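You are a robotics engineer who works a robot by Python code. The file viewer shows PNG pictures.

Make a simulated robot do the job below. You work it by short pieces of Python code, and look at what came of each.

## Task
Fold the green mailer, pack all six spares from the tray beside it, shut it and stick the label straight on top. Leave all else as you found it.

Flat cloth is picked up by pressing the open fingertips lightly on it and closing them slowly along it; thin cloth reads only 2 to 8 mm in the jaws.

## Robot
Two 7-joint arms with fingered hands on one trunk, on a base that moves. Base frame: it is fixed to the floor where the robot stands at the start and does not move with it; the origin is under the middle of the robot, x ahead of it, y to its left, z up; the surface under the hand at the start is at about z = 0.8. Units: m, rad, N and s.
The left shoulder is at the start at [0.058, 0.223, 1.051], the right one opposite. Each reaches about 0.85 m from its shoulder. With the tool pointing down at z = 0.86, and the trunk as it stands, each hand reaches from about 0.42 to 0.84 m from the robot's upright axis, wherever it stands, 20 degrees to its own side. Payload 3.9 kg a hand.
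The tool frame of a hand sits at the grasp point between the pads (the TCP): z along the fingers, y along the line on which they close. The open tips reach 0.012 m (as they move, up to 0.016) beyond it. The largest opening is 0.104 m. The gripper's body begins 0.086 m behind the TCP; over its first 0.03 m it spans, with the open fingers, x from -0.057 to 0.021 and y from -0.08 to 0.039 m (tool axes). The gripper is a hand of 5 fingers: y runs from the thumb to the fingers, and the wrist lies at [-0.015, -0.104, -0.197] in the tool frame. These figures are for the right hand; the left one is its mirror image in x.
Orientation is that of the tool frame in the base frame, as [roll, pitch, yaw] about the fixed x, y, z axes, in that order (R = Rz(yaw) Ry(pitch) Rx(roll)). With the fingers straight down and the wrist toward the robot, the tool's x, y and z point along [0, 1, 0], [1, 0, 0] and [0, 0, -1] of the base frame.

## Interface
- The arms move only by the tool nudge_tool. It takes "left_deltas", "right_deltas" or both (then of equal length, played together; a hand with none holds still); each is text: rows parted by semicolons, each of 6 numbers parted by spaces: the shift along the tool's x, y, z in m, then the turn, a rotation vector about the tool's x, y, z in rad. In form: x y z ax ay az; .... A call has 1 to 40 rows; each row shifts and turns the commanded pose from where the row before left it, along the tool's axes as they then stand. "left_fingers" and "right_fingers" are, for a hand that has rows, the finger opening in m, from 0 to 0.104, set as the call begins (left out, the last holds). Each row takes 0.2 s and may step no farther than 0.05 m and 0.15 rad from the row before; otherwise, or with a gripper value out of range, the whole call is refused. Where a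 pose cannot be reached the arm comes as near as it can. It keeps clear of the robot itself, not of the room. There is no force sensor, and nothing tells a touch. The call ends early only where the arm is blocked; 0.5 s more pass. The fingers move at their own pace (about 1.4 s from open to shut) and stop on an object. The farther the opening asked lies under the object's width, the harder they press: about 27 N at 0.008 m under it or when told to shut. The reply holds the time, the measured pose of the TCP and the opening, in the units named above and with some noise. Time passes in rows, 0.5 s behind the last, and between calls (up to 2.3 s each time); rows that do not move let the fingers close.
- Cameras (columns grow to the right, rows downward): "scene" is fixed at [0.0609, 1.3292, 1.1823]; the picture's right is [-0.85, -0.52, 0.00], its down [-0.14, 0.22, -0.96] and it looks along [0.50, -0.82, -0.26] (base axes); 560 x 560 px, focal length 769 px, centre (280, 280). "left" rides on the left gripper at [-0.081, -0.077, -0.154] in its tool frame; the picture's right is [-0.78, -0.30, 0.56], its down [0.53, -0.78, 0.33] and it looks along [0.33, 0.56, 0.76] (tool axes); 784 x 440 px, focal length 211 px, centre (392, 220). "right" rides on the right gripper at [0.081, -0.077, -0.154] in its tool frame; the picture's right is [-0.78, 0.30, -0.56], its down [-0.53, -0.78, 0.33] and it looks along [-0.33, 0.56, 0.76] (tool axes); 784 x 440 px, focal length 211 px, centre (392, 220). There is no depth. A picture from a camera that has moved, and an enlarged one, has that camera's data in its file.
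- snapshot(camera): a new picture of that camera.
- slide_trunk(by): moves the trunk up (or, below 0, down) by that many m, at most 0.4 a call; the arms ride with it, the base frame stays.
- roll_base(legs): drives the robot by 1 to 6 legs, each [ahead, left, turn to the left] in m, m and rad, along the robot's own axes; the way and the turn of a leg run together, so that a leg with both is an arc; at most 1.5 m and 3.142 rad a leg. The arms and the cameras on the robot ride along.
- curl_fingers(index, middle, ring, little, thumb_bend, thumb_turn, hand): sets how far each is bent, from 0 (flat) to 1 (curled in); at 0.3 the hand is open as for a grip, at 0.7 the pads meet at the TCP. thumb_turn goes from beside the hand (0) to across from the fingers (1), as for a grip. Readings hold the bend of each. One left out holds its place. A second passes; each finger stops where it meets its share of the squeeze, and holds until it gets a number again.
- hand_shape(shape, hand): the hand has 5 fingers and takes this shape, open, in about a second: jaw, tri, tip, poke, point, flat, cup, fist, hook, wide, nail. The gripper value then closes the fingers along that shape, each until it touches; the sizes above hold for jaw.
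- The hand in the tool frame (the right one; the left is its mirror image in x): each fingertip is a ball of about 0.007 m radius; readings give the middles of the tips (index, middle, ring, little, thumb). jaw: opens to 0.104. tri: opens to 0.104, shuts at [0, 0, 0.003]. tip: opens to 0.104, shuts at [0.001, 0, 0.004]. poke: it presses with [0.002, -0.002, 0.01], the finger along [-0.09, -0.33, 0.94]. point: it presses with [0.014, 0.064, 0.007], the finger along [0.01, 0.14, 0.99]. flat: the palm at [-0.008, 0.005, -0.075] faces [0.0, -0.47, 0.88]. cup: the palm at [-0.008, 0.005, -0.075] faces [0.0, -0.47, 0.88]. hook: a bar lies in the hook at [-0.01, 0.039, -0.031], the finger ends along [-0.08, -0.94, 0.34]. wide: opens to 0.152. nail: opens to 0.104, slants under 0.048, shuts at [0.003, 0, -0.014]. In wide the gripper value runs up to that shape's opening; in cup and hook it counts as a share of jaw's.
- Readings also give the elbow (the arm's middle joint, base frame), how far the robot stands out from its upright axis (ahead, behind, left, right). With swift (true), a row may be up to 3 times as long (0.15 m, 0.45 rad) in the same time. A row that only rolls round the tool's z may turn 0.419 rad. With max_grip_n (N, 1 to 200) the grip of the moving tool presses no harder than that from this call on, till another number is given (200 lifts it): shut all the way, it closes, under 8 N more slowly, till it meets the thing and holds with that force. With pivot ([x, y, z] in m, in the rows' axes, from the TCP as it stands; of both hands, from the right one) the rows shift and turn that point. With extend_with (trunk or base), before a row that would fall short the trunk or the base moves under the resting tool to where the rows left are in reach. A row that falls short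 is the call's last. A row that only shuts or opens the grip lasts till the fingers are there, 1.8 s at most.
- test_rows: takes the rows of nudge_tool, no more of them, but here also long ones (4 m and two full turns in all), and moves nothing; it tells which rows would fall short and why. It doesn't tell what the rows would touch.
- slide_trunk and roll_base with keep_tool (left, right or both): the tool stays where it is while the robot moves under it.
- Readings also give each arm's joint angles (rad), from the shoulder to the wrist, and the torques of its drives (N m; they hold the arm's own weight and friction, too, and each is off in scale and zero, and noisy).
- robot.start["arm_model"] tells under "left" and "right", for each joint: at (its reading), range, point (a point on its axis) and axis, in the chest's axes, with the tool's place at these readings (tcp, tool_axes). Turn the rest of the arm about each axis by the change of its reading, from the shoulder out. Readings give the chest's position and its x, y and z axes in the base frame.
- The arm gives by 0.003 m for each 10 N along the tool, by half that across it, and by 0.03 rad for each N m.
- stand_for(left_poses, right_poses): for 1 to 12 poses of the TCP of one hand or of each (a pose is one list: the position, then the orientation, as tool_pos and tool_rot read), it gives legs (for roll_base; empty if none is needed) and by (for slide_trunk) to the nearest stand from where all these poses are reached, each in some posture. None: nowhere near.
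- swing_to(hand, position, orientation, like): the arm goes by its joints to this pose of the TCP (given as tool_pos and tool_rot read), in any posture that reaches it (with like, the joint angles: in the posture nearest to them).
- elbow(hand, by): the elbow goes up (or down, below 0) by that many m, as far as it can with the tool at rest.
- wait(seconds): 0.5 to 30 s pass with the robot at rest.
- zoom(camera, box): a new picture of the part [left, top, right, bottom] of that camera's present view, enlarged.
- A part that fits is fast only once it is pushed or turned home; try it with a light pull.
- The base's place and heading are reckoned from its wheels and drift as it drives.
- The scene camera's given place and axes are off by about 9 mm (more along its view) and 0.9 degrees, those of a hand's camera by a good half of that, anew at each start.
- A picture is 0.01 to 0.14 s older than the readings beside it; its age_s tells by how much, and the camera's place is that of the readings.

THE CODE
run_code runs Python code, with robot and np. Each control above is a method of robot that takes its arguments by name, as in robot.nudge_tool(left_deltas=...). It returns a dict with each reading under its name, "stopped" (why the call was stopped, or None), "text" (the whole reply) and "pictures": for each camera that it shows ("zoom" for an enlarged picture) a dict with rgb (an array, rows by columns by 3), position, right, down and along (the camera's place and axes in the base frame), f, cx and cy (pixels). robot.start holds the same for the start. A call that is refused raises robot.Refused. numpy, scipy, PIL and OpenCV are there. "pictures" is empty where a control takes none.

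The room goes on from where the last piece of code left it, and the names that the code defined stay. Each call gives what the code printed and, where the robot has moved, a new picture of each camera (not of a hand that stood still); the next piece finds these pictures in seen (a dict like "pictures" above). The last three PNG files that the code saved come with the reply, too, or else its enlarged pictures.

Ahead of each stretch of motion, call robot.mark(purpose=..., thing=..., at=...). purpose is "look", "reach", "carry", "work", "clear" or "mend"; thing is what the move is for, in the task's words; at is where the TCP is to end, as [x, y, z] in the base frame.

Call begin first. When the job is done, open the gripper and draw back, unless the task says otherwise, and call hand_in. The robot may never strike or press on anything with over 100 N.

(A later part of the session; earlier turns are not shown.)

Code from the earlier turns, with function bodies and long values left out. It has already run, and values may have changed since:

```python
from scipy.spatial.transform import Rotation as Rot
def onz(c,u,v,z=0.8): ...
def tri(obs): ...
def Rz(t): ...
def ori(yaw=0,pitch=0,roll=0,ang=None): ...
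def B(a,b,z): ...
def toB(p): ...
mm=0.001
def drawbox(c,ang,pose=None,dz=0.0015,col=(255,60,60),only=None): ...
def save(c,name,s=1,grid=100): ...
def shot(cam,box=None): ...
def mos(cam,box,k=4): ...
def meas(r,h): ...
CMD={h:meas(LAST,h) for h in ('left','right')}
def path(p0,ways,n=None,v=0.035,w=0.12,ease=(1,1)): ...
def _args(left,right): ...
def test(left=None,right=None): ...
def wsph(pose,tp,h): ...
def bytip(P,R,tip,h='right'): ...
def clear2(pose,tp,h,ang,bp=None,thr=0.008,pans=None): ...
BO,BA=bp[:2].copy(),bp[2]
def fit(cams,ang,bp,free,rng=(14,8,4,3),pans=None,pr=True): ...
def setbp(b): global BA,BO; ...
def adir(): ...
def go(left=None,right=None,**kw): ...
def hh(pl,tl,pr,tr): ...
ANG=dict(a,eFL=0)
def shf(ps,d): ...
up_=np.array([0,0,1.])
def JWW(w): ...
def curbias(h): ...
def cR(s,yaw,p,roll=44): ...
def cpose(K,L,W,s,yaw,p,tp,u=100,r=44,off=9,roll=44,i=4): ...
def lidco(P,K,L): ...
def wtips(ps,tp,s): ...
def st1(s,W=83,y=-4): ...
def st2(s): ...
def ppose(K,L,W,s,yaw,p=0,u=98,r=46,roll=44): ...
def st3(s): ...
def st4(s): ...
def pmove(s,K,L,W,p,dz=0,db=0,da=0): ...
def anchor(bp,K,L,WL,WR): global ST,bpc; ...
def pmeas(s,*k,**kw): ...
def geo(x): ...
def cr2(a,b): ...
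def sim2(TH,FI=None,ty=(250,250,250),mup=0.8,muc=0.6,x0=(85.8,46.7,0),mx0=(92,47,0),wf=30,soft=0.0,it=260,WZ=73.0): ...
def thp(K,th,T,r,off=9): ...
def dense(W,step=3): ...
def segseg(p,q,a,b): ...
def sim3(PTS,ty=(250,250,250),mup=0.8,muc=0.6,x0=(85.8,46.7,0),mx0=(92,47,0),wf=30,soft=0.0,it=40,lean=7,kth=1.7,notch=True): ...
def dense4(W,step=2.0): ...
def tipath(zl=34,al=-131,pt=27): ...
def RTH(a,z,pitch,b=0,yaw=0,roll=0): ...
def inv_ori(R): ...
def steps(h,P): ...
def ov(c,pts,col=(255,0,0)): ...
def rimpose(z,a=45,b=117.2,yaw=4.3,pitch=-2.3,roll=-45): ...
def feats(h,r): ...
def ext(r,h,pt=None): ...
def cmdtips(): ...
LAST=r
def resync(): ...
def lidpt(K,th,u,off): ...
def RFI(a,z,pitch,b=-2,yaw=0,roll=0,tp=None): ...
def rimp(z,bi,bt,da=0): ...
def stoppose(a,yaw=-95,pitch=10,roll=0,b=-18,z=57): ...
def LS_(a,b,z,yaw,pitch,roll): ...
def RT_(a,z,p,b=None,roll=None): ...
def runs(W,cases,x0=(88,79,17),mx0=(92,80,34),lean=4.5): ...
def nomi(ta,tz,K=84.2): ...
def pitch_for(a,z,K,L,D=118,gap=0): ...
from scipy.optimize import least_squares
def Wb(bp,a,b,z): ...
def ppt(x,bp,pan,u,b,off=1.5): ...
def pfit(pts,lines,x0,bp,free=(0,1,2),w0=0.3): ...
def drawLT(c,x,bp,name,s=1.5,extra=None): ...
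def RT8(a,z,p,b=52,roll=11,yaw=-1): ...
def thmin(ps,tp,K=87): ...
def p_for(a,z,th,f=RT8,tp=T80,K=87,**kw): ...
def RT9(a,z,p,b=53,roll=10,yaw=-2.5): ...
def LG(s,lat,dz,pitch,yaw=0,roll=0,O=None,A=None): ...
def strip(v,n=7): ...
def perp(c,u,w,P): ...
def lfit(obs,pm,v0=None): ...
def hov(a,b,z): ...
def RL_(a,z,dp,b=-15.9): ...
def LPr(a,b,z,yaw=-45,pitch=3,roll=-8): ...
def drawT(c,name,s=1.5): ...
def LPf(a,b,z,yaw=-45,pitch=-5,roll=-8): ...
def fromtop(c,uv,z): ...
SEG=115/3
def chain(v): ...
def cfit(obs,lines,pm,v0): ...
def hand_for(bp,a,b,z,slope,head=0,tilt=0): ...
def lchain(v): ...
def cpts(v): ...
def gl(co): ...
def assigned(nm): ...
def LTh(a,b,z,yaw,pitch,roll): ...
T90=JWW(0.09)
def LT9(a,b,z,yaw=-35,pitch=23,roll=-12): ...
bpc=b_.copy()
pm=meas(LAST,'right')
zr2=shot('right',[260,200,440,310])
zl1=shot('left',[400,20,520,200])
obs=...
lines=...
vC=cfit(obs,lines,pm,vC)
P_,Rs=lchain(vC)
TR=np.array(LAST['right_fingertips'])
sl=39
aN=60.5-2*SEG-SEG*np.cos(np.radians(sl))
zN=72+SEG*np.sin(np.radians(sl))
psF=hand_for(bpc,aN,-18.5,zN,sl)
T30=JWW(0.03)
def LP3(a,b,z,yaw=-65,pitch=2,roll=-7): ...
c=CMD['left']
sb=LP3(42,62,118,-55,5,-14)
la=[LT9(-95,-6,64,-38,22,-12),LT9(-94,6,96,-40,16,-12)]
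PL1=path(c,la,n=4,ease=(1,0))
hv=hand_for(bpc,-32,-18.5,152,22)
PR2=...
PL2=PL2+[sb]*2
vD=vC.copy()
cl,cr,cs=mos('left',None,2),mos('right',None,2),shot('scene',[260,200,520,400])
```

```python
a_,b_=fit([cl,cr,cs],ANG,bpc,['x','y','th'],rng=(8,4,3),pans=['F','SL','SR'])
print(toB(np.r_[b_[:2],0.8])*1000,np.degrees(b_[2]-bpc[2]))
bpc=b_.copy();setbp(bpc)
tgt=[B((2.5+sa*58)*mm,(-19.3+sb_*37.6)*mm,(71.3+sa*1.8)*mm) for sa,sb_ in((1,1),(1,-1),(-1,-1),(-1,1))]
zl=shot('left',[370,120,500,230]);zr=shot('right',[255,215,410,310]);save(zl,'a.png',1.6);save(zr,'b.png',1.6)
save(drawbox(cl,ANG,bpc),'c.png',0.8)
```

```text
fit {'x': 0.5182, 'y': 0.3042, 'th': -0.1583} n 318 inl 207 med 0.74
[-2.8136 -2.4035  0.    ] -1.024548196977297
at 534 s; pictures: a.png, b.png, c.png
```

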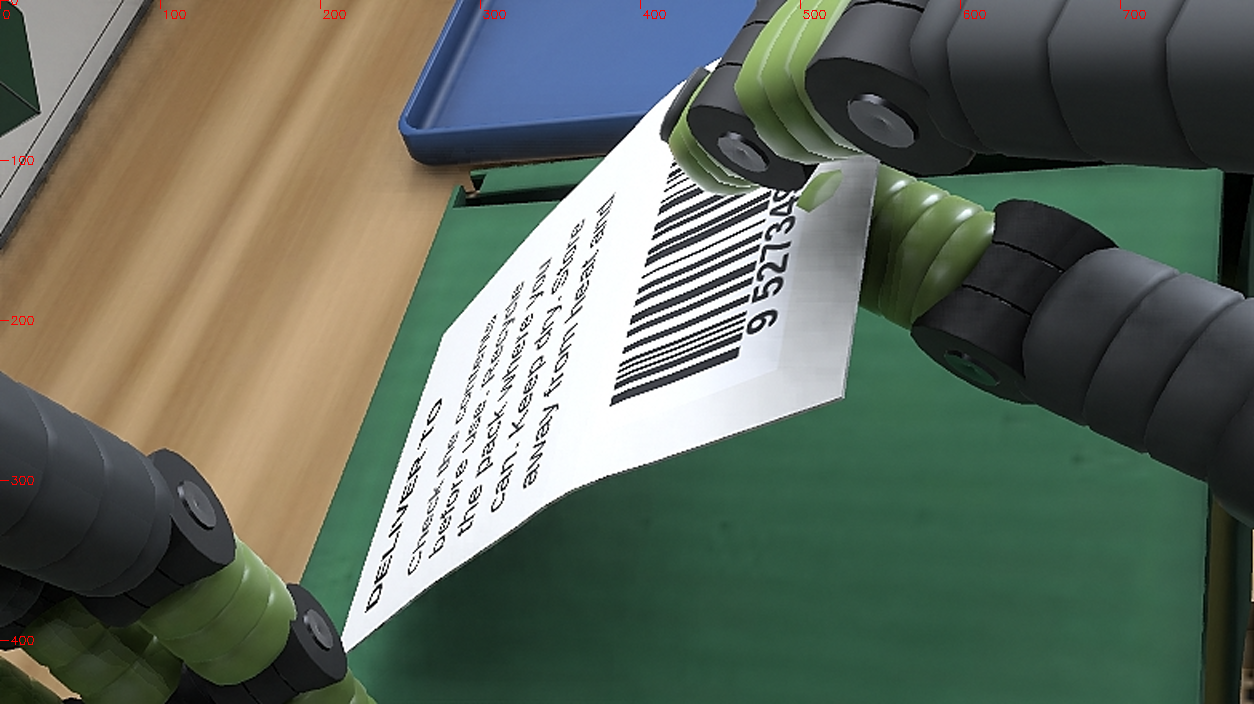

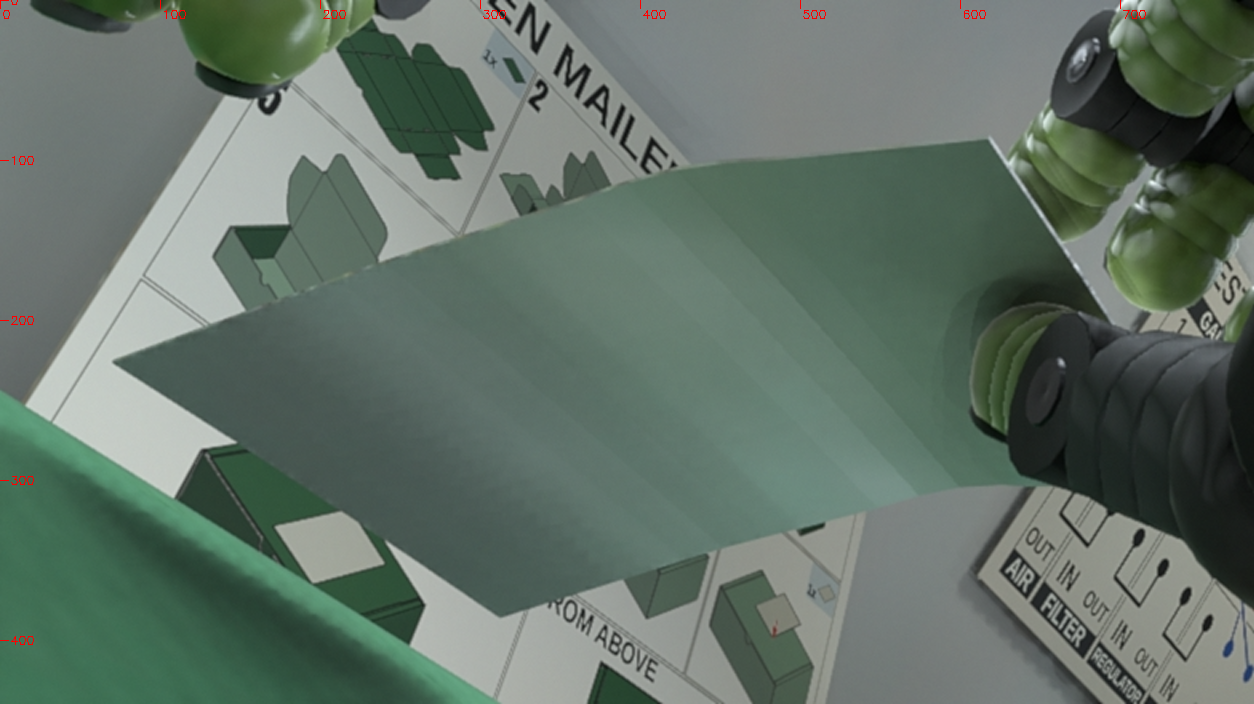

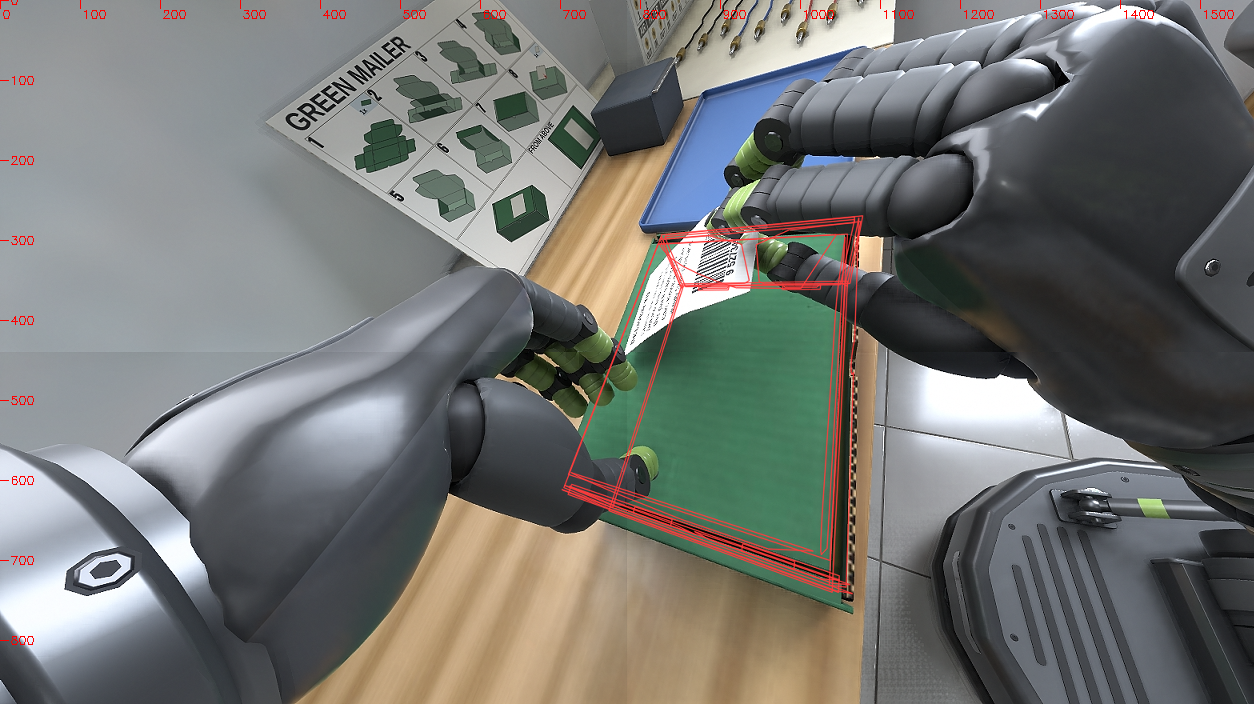

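```python
zA=shot('left',[470,330,560,390]);zB=shot('right',[60,170,160,230]);zC=shot('right',[340,370,450,430])
save(zA,'a.png',1.2);save(zB,'b.png',1.2);save(zC,'c.png',1.2)
```

```text
at 534 s; pictures: a.png, b.png, c.png
```

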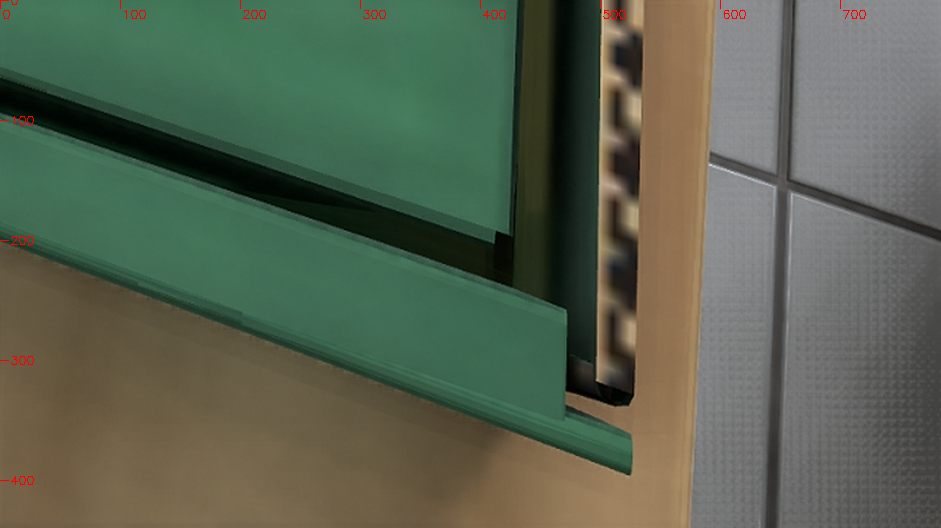

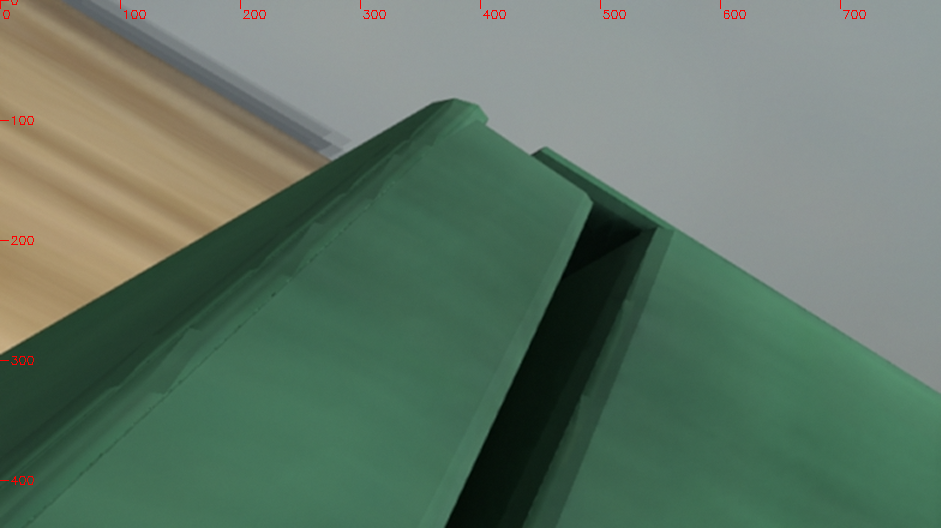

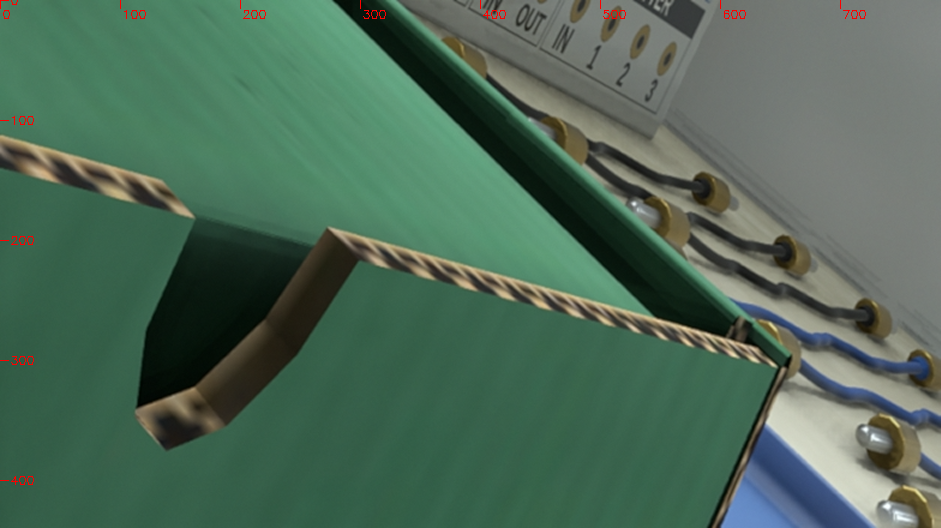

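```python
BP=[(zA,424,196,(-70,107,69)),(zl,1219/1.6,169/1.6,(-70,-107,69)),(zl,452/1.6,204/1.6,(79,-107,73.6)),(zA,528,321,(-78,115.5,72.5)),(zA,526,378,(-78.3,118.5,74)),
    (zB,561,192,(79,107,73.6)),(zB,379,83,(78.3,118.5,74.2)),(zC,163,181,(-78,11,72.5)),(zC,298,217,(-78,-11,72.5)),(zC,650,305,(-78,-115.5,72.5))]
def bfit(BP,b0):
    s=least_squares(lambda v:np.concatenate([perp(c_,u,w,Wb(v,*q)) for c_,u,w,q in BP]),b0,x_scale=[1e-3,1e-3,1e-2]);print(s.x,np.linalg.norm(s.fun.reshape(-1,3),axis=1).round(1));return s.x
b_=bfit(BP,bpc);bpc=b_.copy();setbp(bpc)
a2_,b2_=fit([cl,cr,cs],ANG,bpc,['x','y','th'],rng=(4,3),pans=['F','SL','SR'])
tgt=[B((2.5+sa*58)*mm,(-19.3+sb_*37.6)*mm,(71.3+sa*1.8)*mm) for sa,sb_ in((1,1),(1,-1),(-1,-1),(-1,1))]
pm=meas(LAST,'right')
obs=[(zr,71,226,'FL'),(zr,313,385,'FR'),(zr,618,86,'NL'),(zl,276,211,'FR'),(zl,527.5,248,'NL')]
lines=[(zr,693,200,'NL','NR'),(zr,500,98,'NL','AL'),(zr,280,148,'A2L','FL'),(zr,480,333,'A2R','FR'),(zr,640,304,'NR','AR'),(zl,420,284,'NL','AL'),(zl,218,406,'A2L','FL'),(zl,213,400,'FL','FR'),(zl,547,104,'NL','NR'),(zl,355,122,'A2R','FR')]
vC=cfit(obs,lines,pm,vD)
for k,q in cpts(vC).items(): print(k,(toB(pm[0]+pm[1]@q*mm)*1000).round(1))
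for nm,o in(('FR',[(zr,313,385),(zl,276,211)]),('NL',[(zr,618,86),(zl,527.5,248)])): P,e=tri(o);print(nm,(toB(P)*1000).round(1),e)
save(drawbox(cl,ANG,bpc),'c.png',0.8)
```

```text
[ 0.5194  0.3088 -0.1461] [0.4 0.5 3.  0.8 0.9 1.4 2.5 1.6 1.7 1.6]
fit {'x': 0.5183, 'y': 0.3042, 'th': -0.1572} n 317 inl 203 med 0.75
[-5.2 -6.3  4.1] [ 7.  31.7 -0.  17.2  2.1 -0.5] [-0.3 -0.4  0.8  0.3  0.2  0.5 -0.1 -0.2 -0.2  0.1  0.3 -0.3  0.7  0.2 -0.1  0.4  0.3 -1.  -0.1  0.7  0.3 -0.2  0.1  0.1 -0.9  0.1 -0.1 -0. ]
NL [-29.4  15.4 150.7]
NR [-27.9 -60.6 150.6]
AL [  5.7  16.1 135.3]
AR [  7.2 -59.9 135.2]
BL [ 34.5  16.7 110. ]
BR [ 36.4 -59.3 110.4]
FL [62.5 17.3 83.9]
FR [ 64.5 -58.7  84.3]
A2L [  5.5  16.1 135.1]
A2R [  7.4 -59.9 135.5]
FR [ 65.  -59.8  83.7] [7.780787816712885e-05, 7.780787816710014e-05]
NL [-29.9  15.6 150.9] [0.00040670646125290106, 0.00040670646125283037]
at 534 s; pictures: c.png
```

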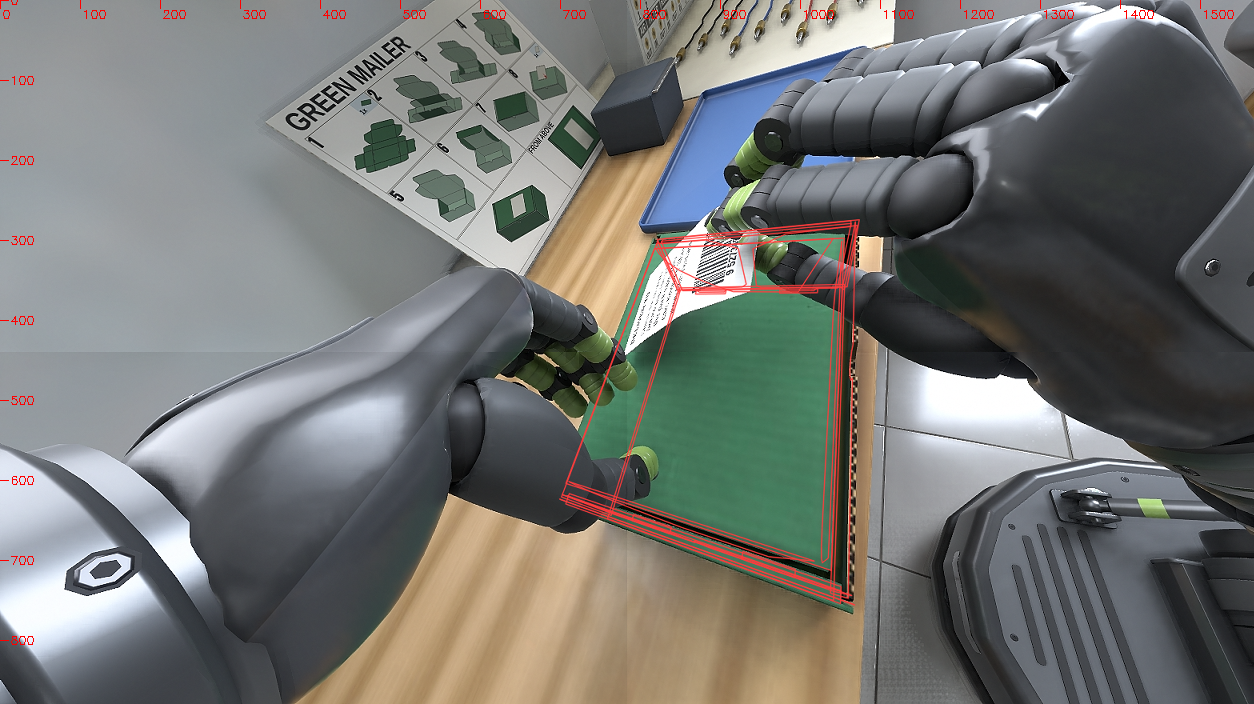

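```python
P_,Rs=lchain(vC);RN0=Rs[0].copy();PN0=P_[0].copy()*mm
dP=CMD['right'][0]-pm[0];dR=pm[1].T@CMD['right'][1]
def cmdL(a,b,z,sl,head=0,tilt=0):
    p=hand_for(bpc,a,b,z,sl,head,tilt);return (p[0]+dP,p[1]@dR)
Rl=Rz(BA).T@pm[1]@RN0;print(Rot.from_matrix(Rl).as_euler('ZYX',degrees=True))
td=cmdL(-32.5,-19,138.5,24)
PR=path(CMD['right'],[cmdL(-32,-19.2,145,23.8),td],n=4)
r=go(None,PR)
zl=shot('left',[340,130,560,390]);drawT(zl,'a.png',1.6);zr=shot('right',[240,215,410,320]);drawT(zr,'b.png',1.6)
```

```text
[ 1.1524 23.6849  0.0671]
t 535.7 stopped None
left B [ 22.5  72.3 121.1] err mm [-0.3 -0.3 -0.1] rot [-0.006  0.004 -0.001] w 0.0305 q [ 1.38  0.33 -1.24  1.09  1.72 -1.05 -0.37] el [0.32 0.7  1.08]
   bend [0.58, 0.59, 0.58, 0.58, 0.58, 1.0] tipsB [[29.5, 50.3, 121.2], [43.3, 60.0, 116.3], [56.0, 69.4, 116.6], [72.7, 77.2, 124.3], [8.5, 89.2, 115.7]]
right B [-30.3 -13.8 143.8] err mm [-1.4 -0.2 -1. ] rot [ 0.006  0.    -0.011] w 0.0073 q [ 0.67  0.18 -1.23  1.61 -1.36 -1.7   1.22] el [0.17 0.14 0.88]
   bend [0.69, 0.69, 0.71, 0.7, 0.65, 1.0] tipsB [[-21.4, -10.3, 150.2], [-30.1, -24.4, 152.6], [-44.5, -35.9, 152.4], [-58.2, -42.8, 162.0], [-31.7, -14.6, 130.4]]
EXTRA ["right joints allow a turn about the tool's z of: [1.047, -4.538]"]
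at 536 s; pictures: scene, right, a.png, b.png
```

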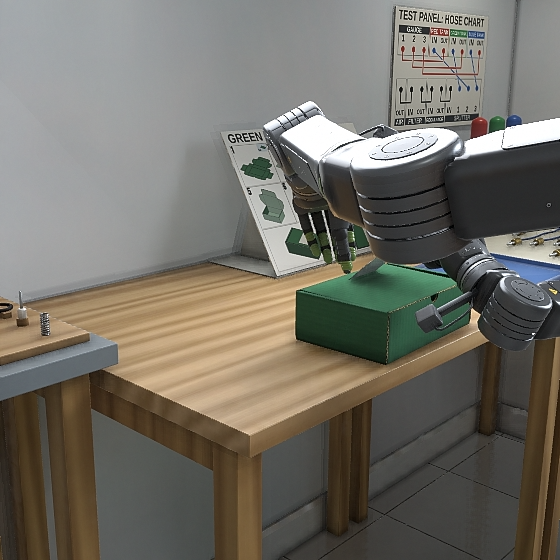

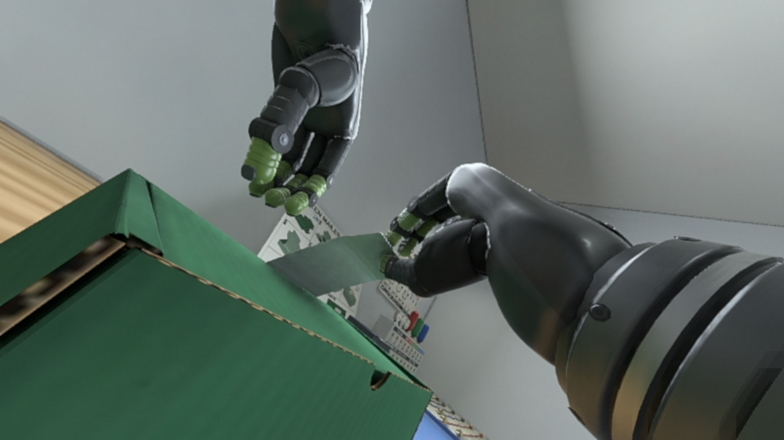

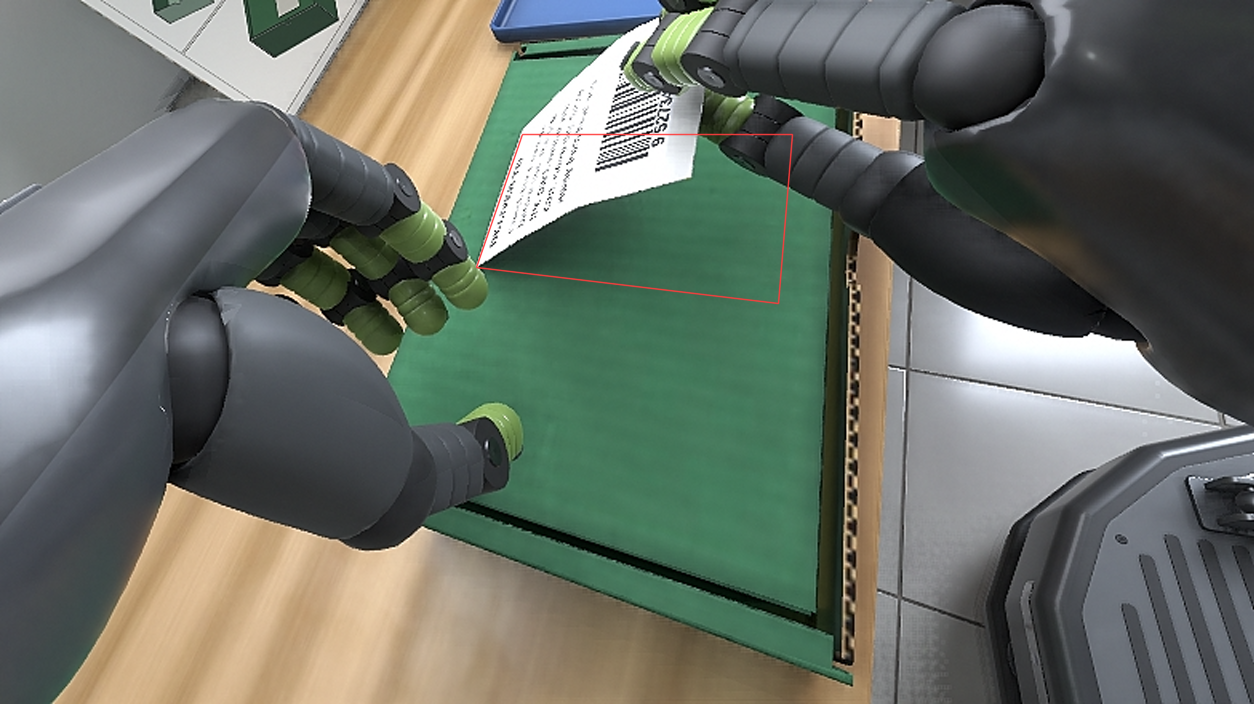

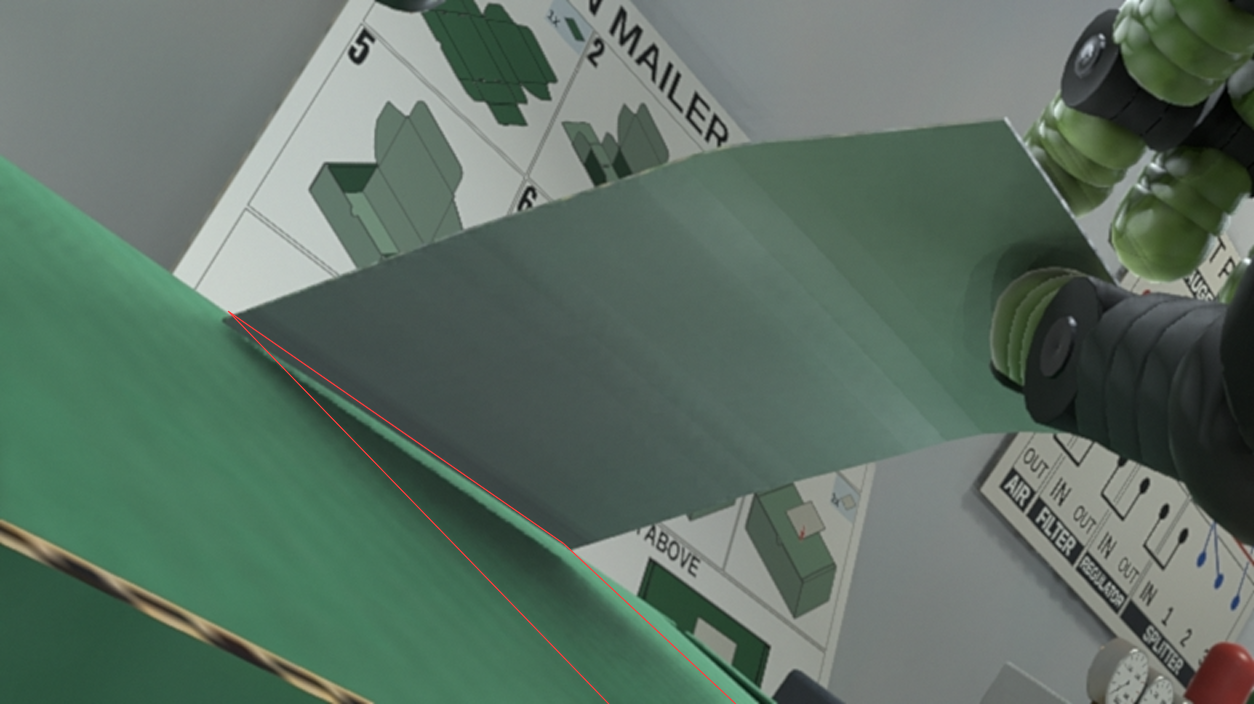

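```python
def onlid(c_,u,w,dz=0):
    z=72
    for _ in range(4): q=toB(onz(c_,u,w,0.8+z*mm))*1000;z=73.6-(79-q[0])*0.031+dz
    return q.round(1)
E={n:onlid(zl,u/1.6,w/1.6) for n,(u,w) in dict(BR=(513,61),FLl=(812,610),Ledge=(500,511),back=(400,345),labFL=(480,267),labFR=(523,134)).items()}
print(E)
mid=(E['BR'][1]+E['Ledge'][1])/2;lb=(E['labFL'][1]+E['labFR'][1])/2-mid;print('label centre vs lid centre',lb)
lay=[cmdL(-40.6,-19,128.5,28),cmdL(-45.6,-19,115.5,33),cmdL(-46.6,-19,105.5,37),cmdL(-46,-19,96.8,40)]
PR=path(CMD['right'],lay,n=9)
hovL=LP3(30,-30,100,-70,2,-6)
PL=[CMD['left']]*2+path(CMD['left'],[LP3(42,20,120,-63,4,-10),hovL],n=9);PR+=[PR[-1]]*2
for pl,pr in zip(PL,PR): print(hh(pl,T30,pr,TR),clear2(pr,TR,'right',ANG,bp=bpc))
t_=test(PL+[LP3(30,-30,74,-70,2,-6)],PR+[PR[-1]])
```

```text
{'BR': array([  81. , -109.6,   73.7]), 'FLl': array([-68.9, 106.8,  69. ]), 'Ledge': array([ 21.4, 107.7,  71.8]), 'back': array([82.9, 58.6, 73.7]), 'labFL': array([58.8, 17.7, 73. ]), 'labFR': array([ 60.2, -57.5,  73. ])}
label centre vs lid centre -18.950000000000003
index2-index3 66 []
index2-index3 68 []
index2-index3 67 []
index3-index3 61 []
index3-index3 54 []
index3-index3 48 []
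index3-index3 43 []
index3-index3 38 []
thumb3-index3 34 []
thumb3-index3 27 []
thumb3-index3 24 []
every row is in reach
left fingertips at the last pose, as now bent (base frame): [[0.528, 0.272, 0.874], [0.545, 0.275, 0.873], [0.561, 0.278, 0.874], [0.577, 0.279, 0.886], [0.525, 0.317, 0.873]]
right fingertips at the last pose, as now bent (base frame): [[0.486, 0.303, 0.905], [0.476, 0.29, 0.91], [0.462, 0.282, 0.915], [0.449, 0.276, 0.927], [0.471, 0.301, 0.889]]
at 536 s; pictures: scene
```

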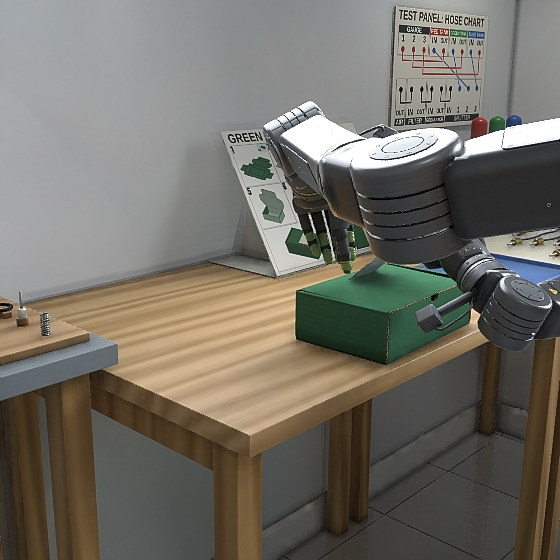

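```python
robot.mark(purpose='carry',thing='the label onto the lid',at=[float(x) for x in lay[-1][0]])
r=go(PL,PR)
print(ext(r,'right'))
zl=shot('left',[330,170,560,380]);drawT(zl,'a.png',1.6);cs=shot('scene',[335,245,445,320]);drawT(cs,'b.png',1.8);zr=shot('right',[270,190,440,310]);drawT(zr,'c.png',1.4)
```

```text
t 538.8 stopped None
left B [ 13.5 -12.8 103.3] err mm [ 0.9 -0.1  0.4] rot [-0.002 -0.001 -0.001] w 0.0305 q [ 1.42  0.08 -1.3   0.92  1.69 -1.09 -0.57] el [0.33 0.63 1.08]
   bend [0.58, 0.59, 0.58, 0.58, 0.58, 1.0] tipsB [[14.7, -35.8, 101.2], [30.9, -29.5, 98.6], [45.5, -23.9, 101.1], [62.7, -21.5, 111.0], [4.9, 7.6, 99.0]]
right B [-42.9 -12.8 101.6] err mm [-2.2  0.8 -1. ] rot [ 0.008  0.    -0.011] w 0.0077 q [ 0.6   0.16 -1.17  1.7  -1.18 -1.68  1.05] el [0.15 0.15 0.87]
   bend [0.69, 0.69, 0.71, 0.7, 0.65, 1.0] tipsB [[-32.7, -9.3, 105.3], [-40.4, -23.4, 110.0], [-54.3, -35.0, 113.8], [-64.7, -41.8, 126.8], [-47.8, -14.3, 88.9]]
EXTRA ["left joints allow a turn about the tool's z of: [0.349, -2.269]", "right joints allow a turn about the tool's z of: [1.047, -3.142]"]
(array([-0.9,  0.7,  0.2]), array([ 0.61,  0.84, -0.23,  0.03,  0.09, -0.11,  0.03]))
at 539 s; pictures: scene, right, left, a.png, b.png, c.png
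```

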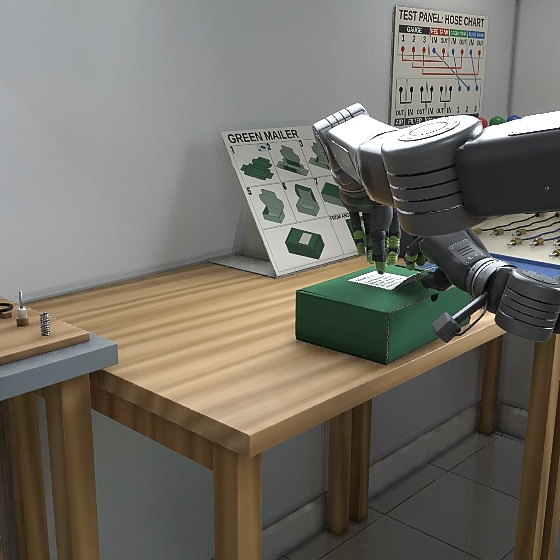

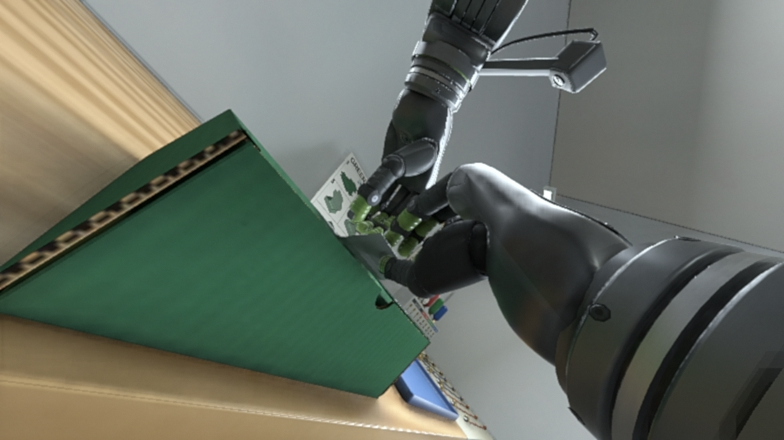

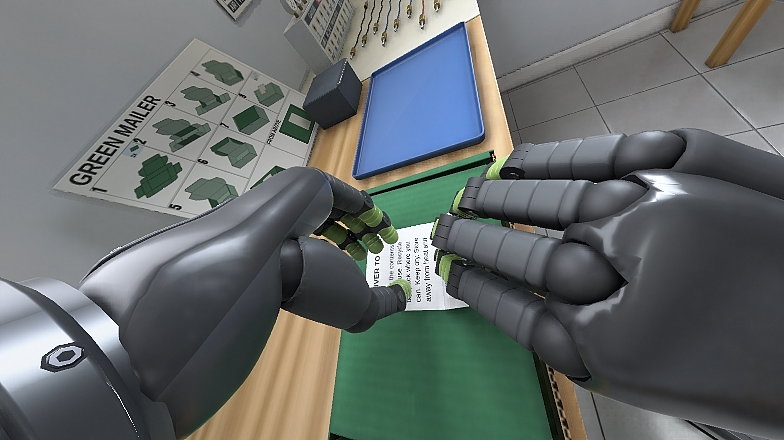

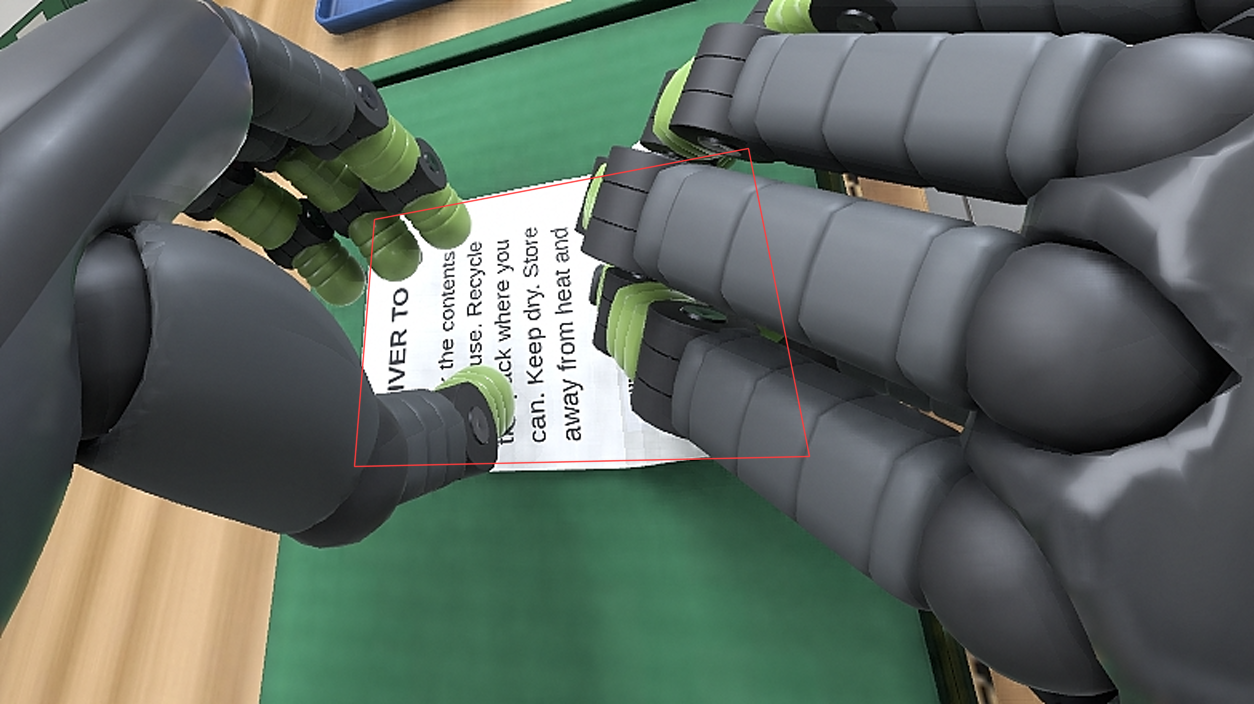

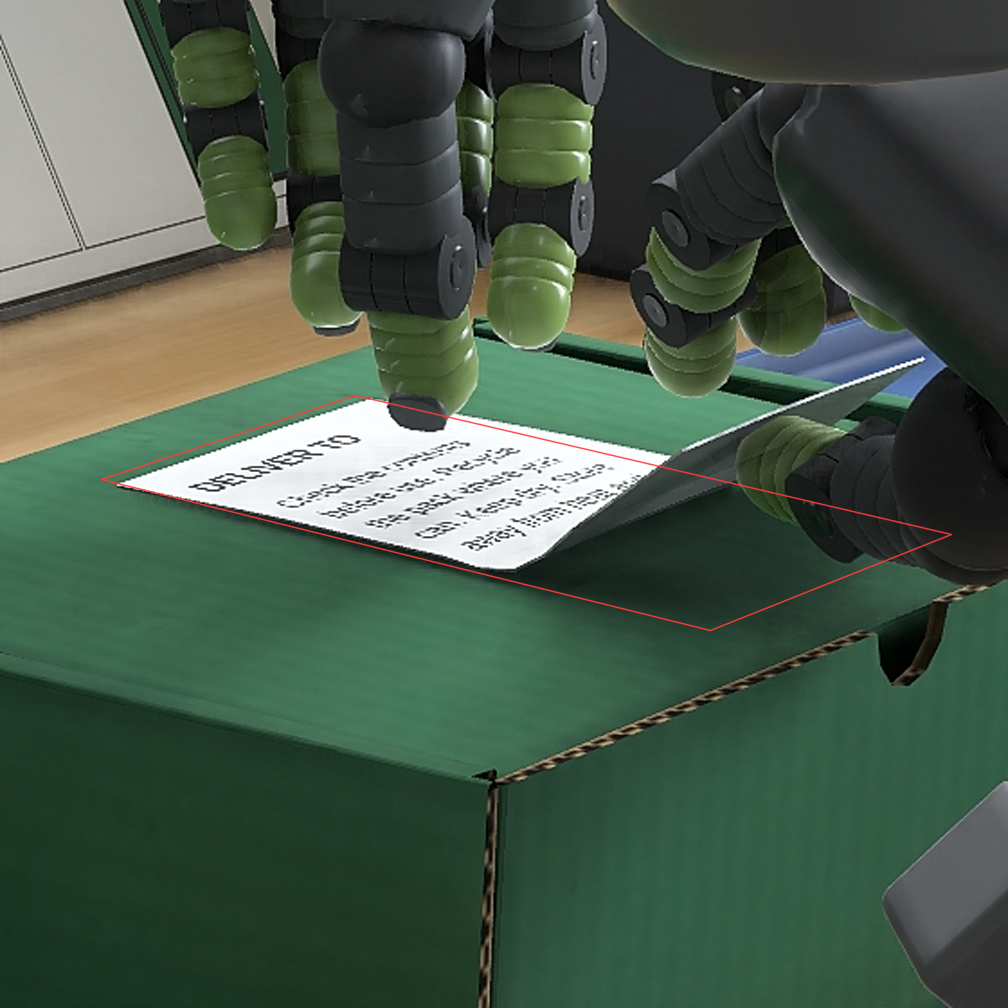

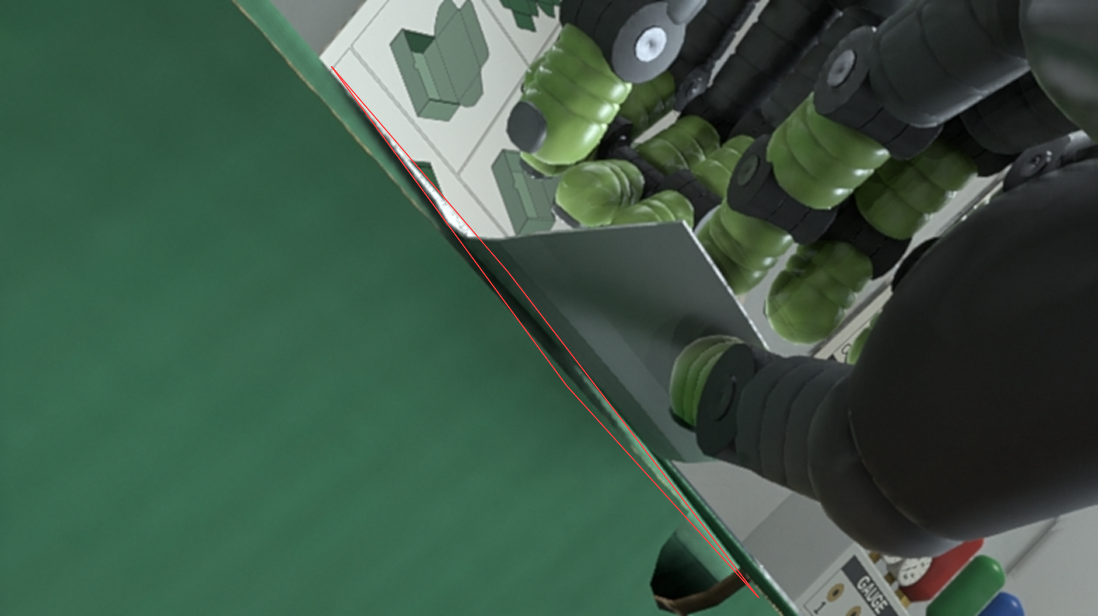

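```python
pA=LP3(29,-30,85,-70,2,-6);pB=LP3(27,-28.5,73,-70,2,-6)
PL=path(CMD['left'],[pA],n=2,ease=(1,0))+path(pA,[pB],n=4)+[pB]*2
robot.mark(purpose='work',thing="press the label onto the lid",at=[float(x) for x in pB[0]])
r=go(PL,None)
print(ext(r,'left'),ext(r,'right'))
zl=shot('left',[330,170,560,380]);drawT(zl,'a.png',1.4);cs=shot('scene',[335,245,445,320]);drawT(cs,'b.png',1.8)
```

```text
t 540.8 stopped None
left B [ 10.9 -11.9  85.2] err mm [ 1.4 -0.7  9.3] rot [-0.005  0.008  0.001] w 0.0295 q [ 1.38  0.09 -1.3   0.92  1.67 -1.06 -0.59] el [0.33 0.63 1.07]
   bend [0.58, 0.59, 0.58, 0.58, 0.59, 1.0] tipsB [[12.1, -34.9, 83.1], [28.4, -28.6, 80.7], [43.0, -23.0, 83.3], [60.0, -20.6, 93.4], [2.3, 8.6, 80.8]]
right B [-43.3 -13.1 101.6] err mm [-2.5  0.5 -1. ] rot [ 0.008  0.    -0.011] w 0.0074 q [ 0.6   0.16 -1.17  1.7  -1.17 -1.68  1.06] el [0.15 0.15 0.87]
   bend [0.69, 0.69, 0.71, 0.7, 0.65, 1.0] tipsB [[-33.0, -9.6, 105.3], [-40.7, -23.7, 110.0], [-54.6, -35.2, 113.8], [-65.1, -42.1, 126.8], [-48.2, -14.6, 88.9]]
EXTRA ["left joints allow a turn about the tool's z of: [0.349, -2.269]"]
(array([-1.2,  0.7, 13.8]), array([-8.06,  0.93, -3.05, -3.01, -1.11, -0.78, -0.08])) (array([-1.5,  0.3, -0.6]), array([ 1.03,  0.87, -0.34,  0.29, -0.1 ,  0.11,  0.07]))
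at 541 s; pictures: scene, left, a.png, b.png
```

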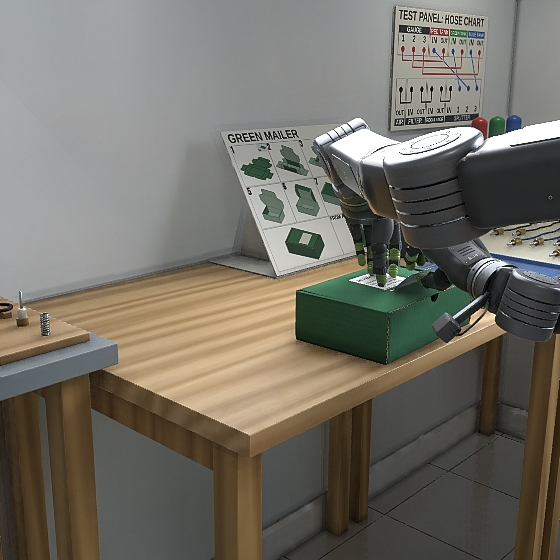

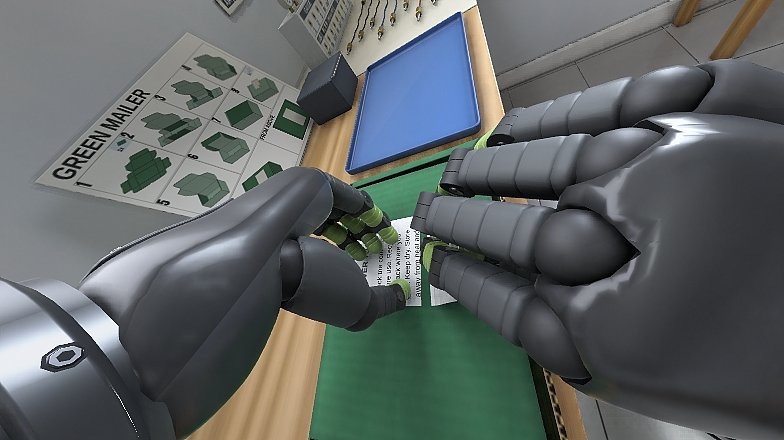

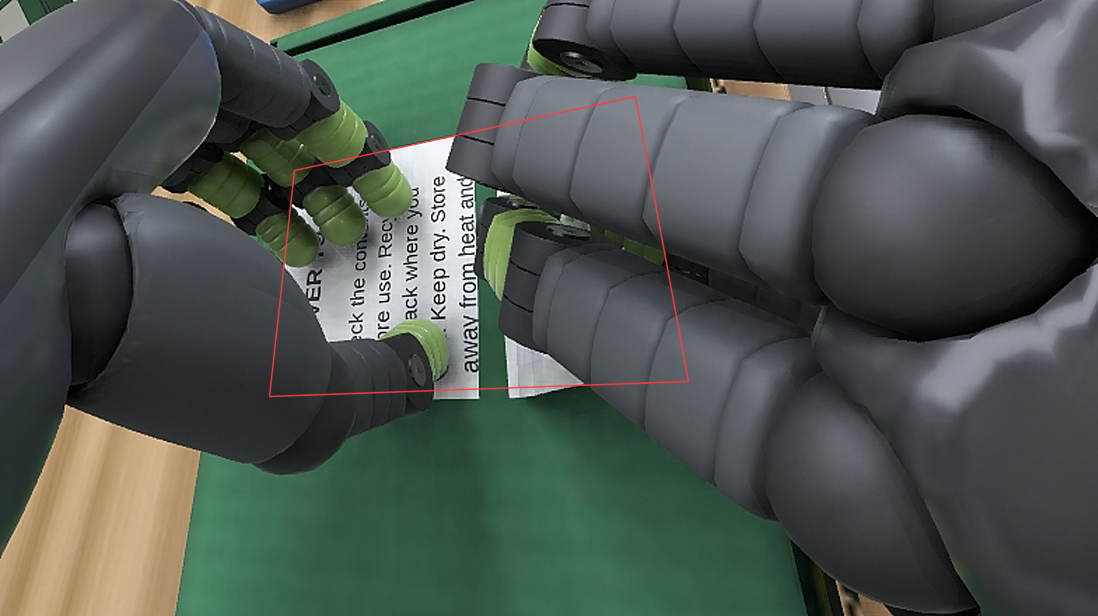

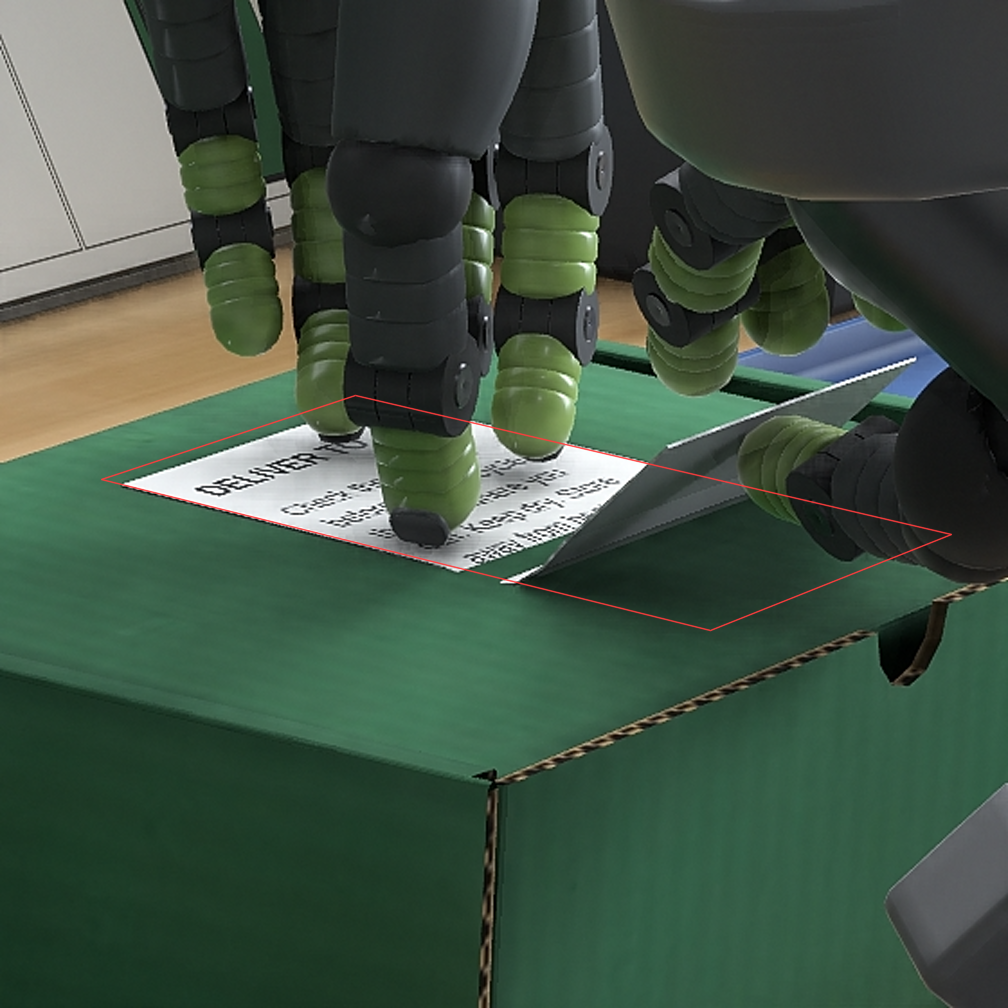

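```python
def rollT(ps,deg,da,dz,piv):
    R=Rz(BA)@Rot.from_euler('y',deg,degrees=True).as_matrix()@Rz(BA).T
    return (piv+R@(ps[0]-piv)+adir()*da*mm+up_*dz*mm,R@ps[1])
piv=B(-0.044,-0.0146,0.094);cR=CMD['right']
q1=rollT(cR,12,-8,1.5,piv)
print(hh(CMD['left'],T30,q1,TR),clear2(q1,TR,'right',ANG,bp=bpc))
PR=path(cR,[q1],n=5)
robot.mark(purpose='clear',thing="peel the thumb off the label",at=[float(x) for x in q1[0]])
r=go(None,PR)
print(ext(r,'left'),ext(r,'right'))
cs=shot('scene',[335,245,445,320]);drawT(cs,'b.png',1.8);zr=shot('right',[270,190,440,310]);save(zr,'c.png',1.4)
```

```text
thumb1-index2 27 []
t 542.9 stopped None
left B [ 11.1 -11.7  85.4] err mm [ 1.5 -0.5  9.5] rot [-0.007  0.008  0.001] w 0.0281 q [ 1.38  0.09 -1.3   0.92  1.67 -1.06 -0.59] el [0.33 0.63 1.07]
   bend [0.58, 0.58, 0.58, 0.58, 0.59, 1.0] tipsB [[12.3, -34.6, 83.4], [28.6, -28.4, 81.0], [43.2, -22.8, 83.5], [60.2, -20.4, 93.6], [3.6, 9.0, 81.4]]
right B [-49.1 -15.2 102.7] err mm [-2.  -1.5 -0.5] rot [ 0.003 -0.008 -0.012] w 0.0083 q [ 0.61  0.13 -1.1   1.78 -1.   -1.72  0.85] el [0.16 0.16 0.87]
   bend [0.67, 0.67, 0.67, 0.66, 0.67, 1.0] tipsB [[-36.8, -11.6, 106.3], [-42.8, -26.1, 112.3], [-50.2, -37.2, 122.4], [-62.0, -44.4, 137.0], [-55.1, -17.2, 92.4]]
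EXTRA ["right joints allow a turn about the tool's z of: [0.873, -2.967]"]
(array([-0.6,  0.8, 14. ]), array([-8.15,  0.55, -3.27, -3.  , -1.03, -0.91, -0.1 ])) (array([-1.9, -0.4,  0.3]), array([ 0.95, -0.1 ,  0.07, -0.31,  0.19,  0.1 ,  0.06]))
at 543 s; pictures: scene, right, b.png, c.png
```

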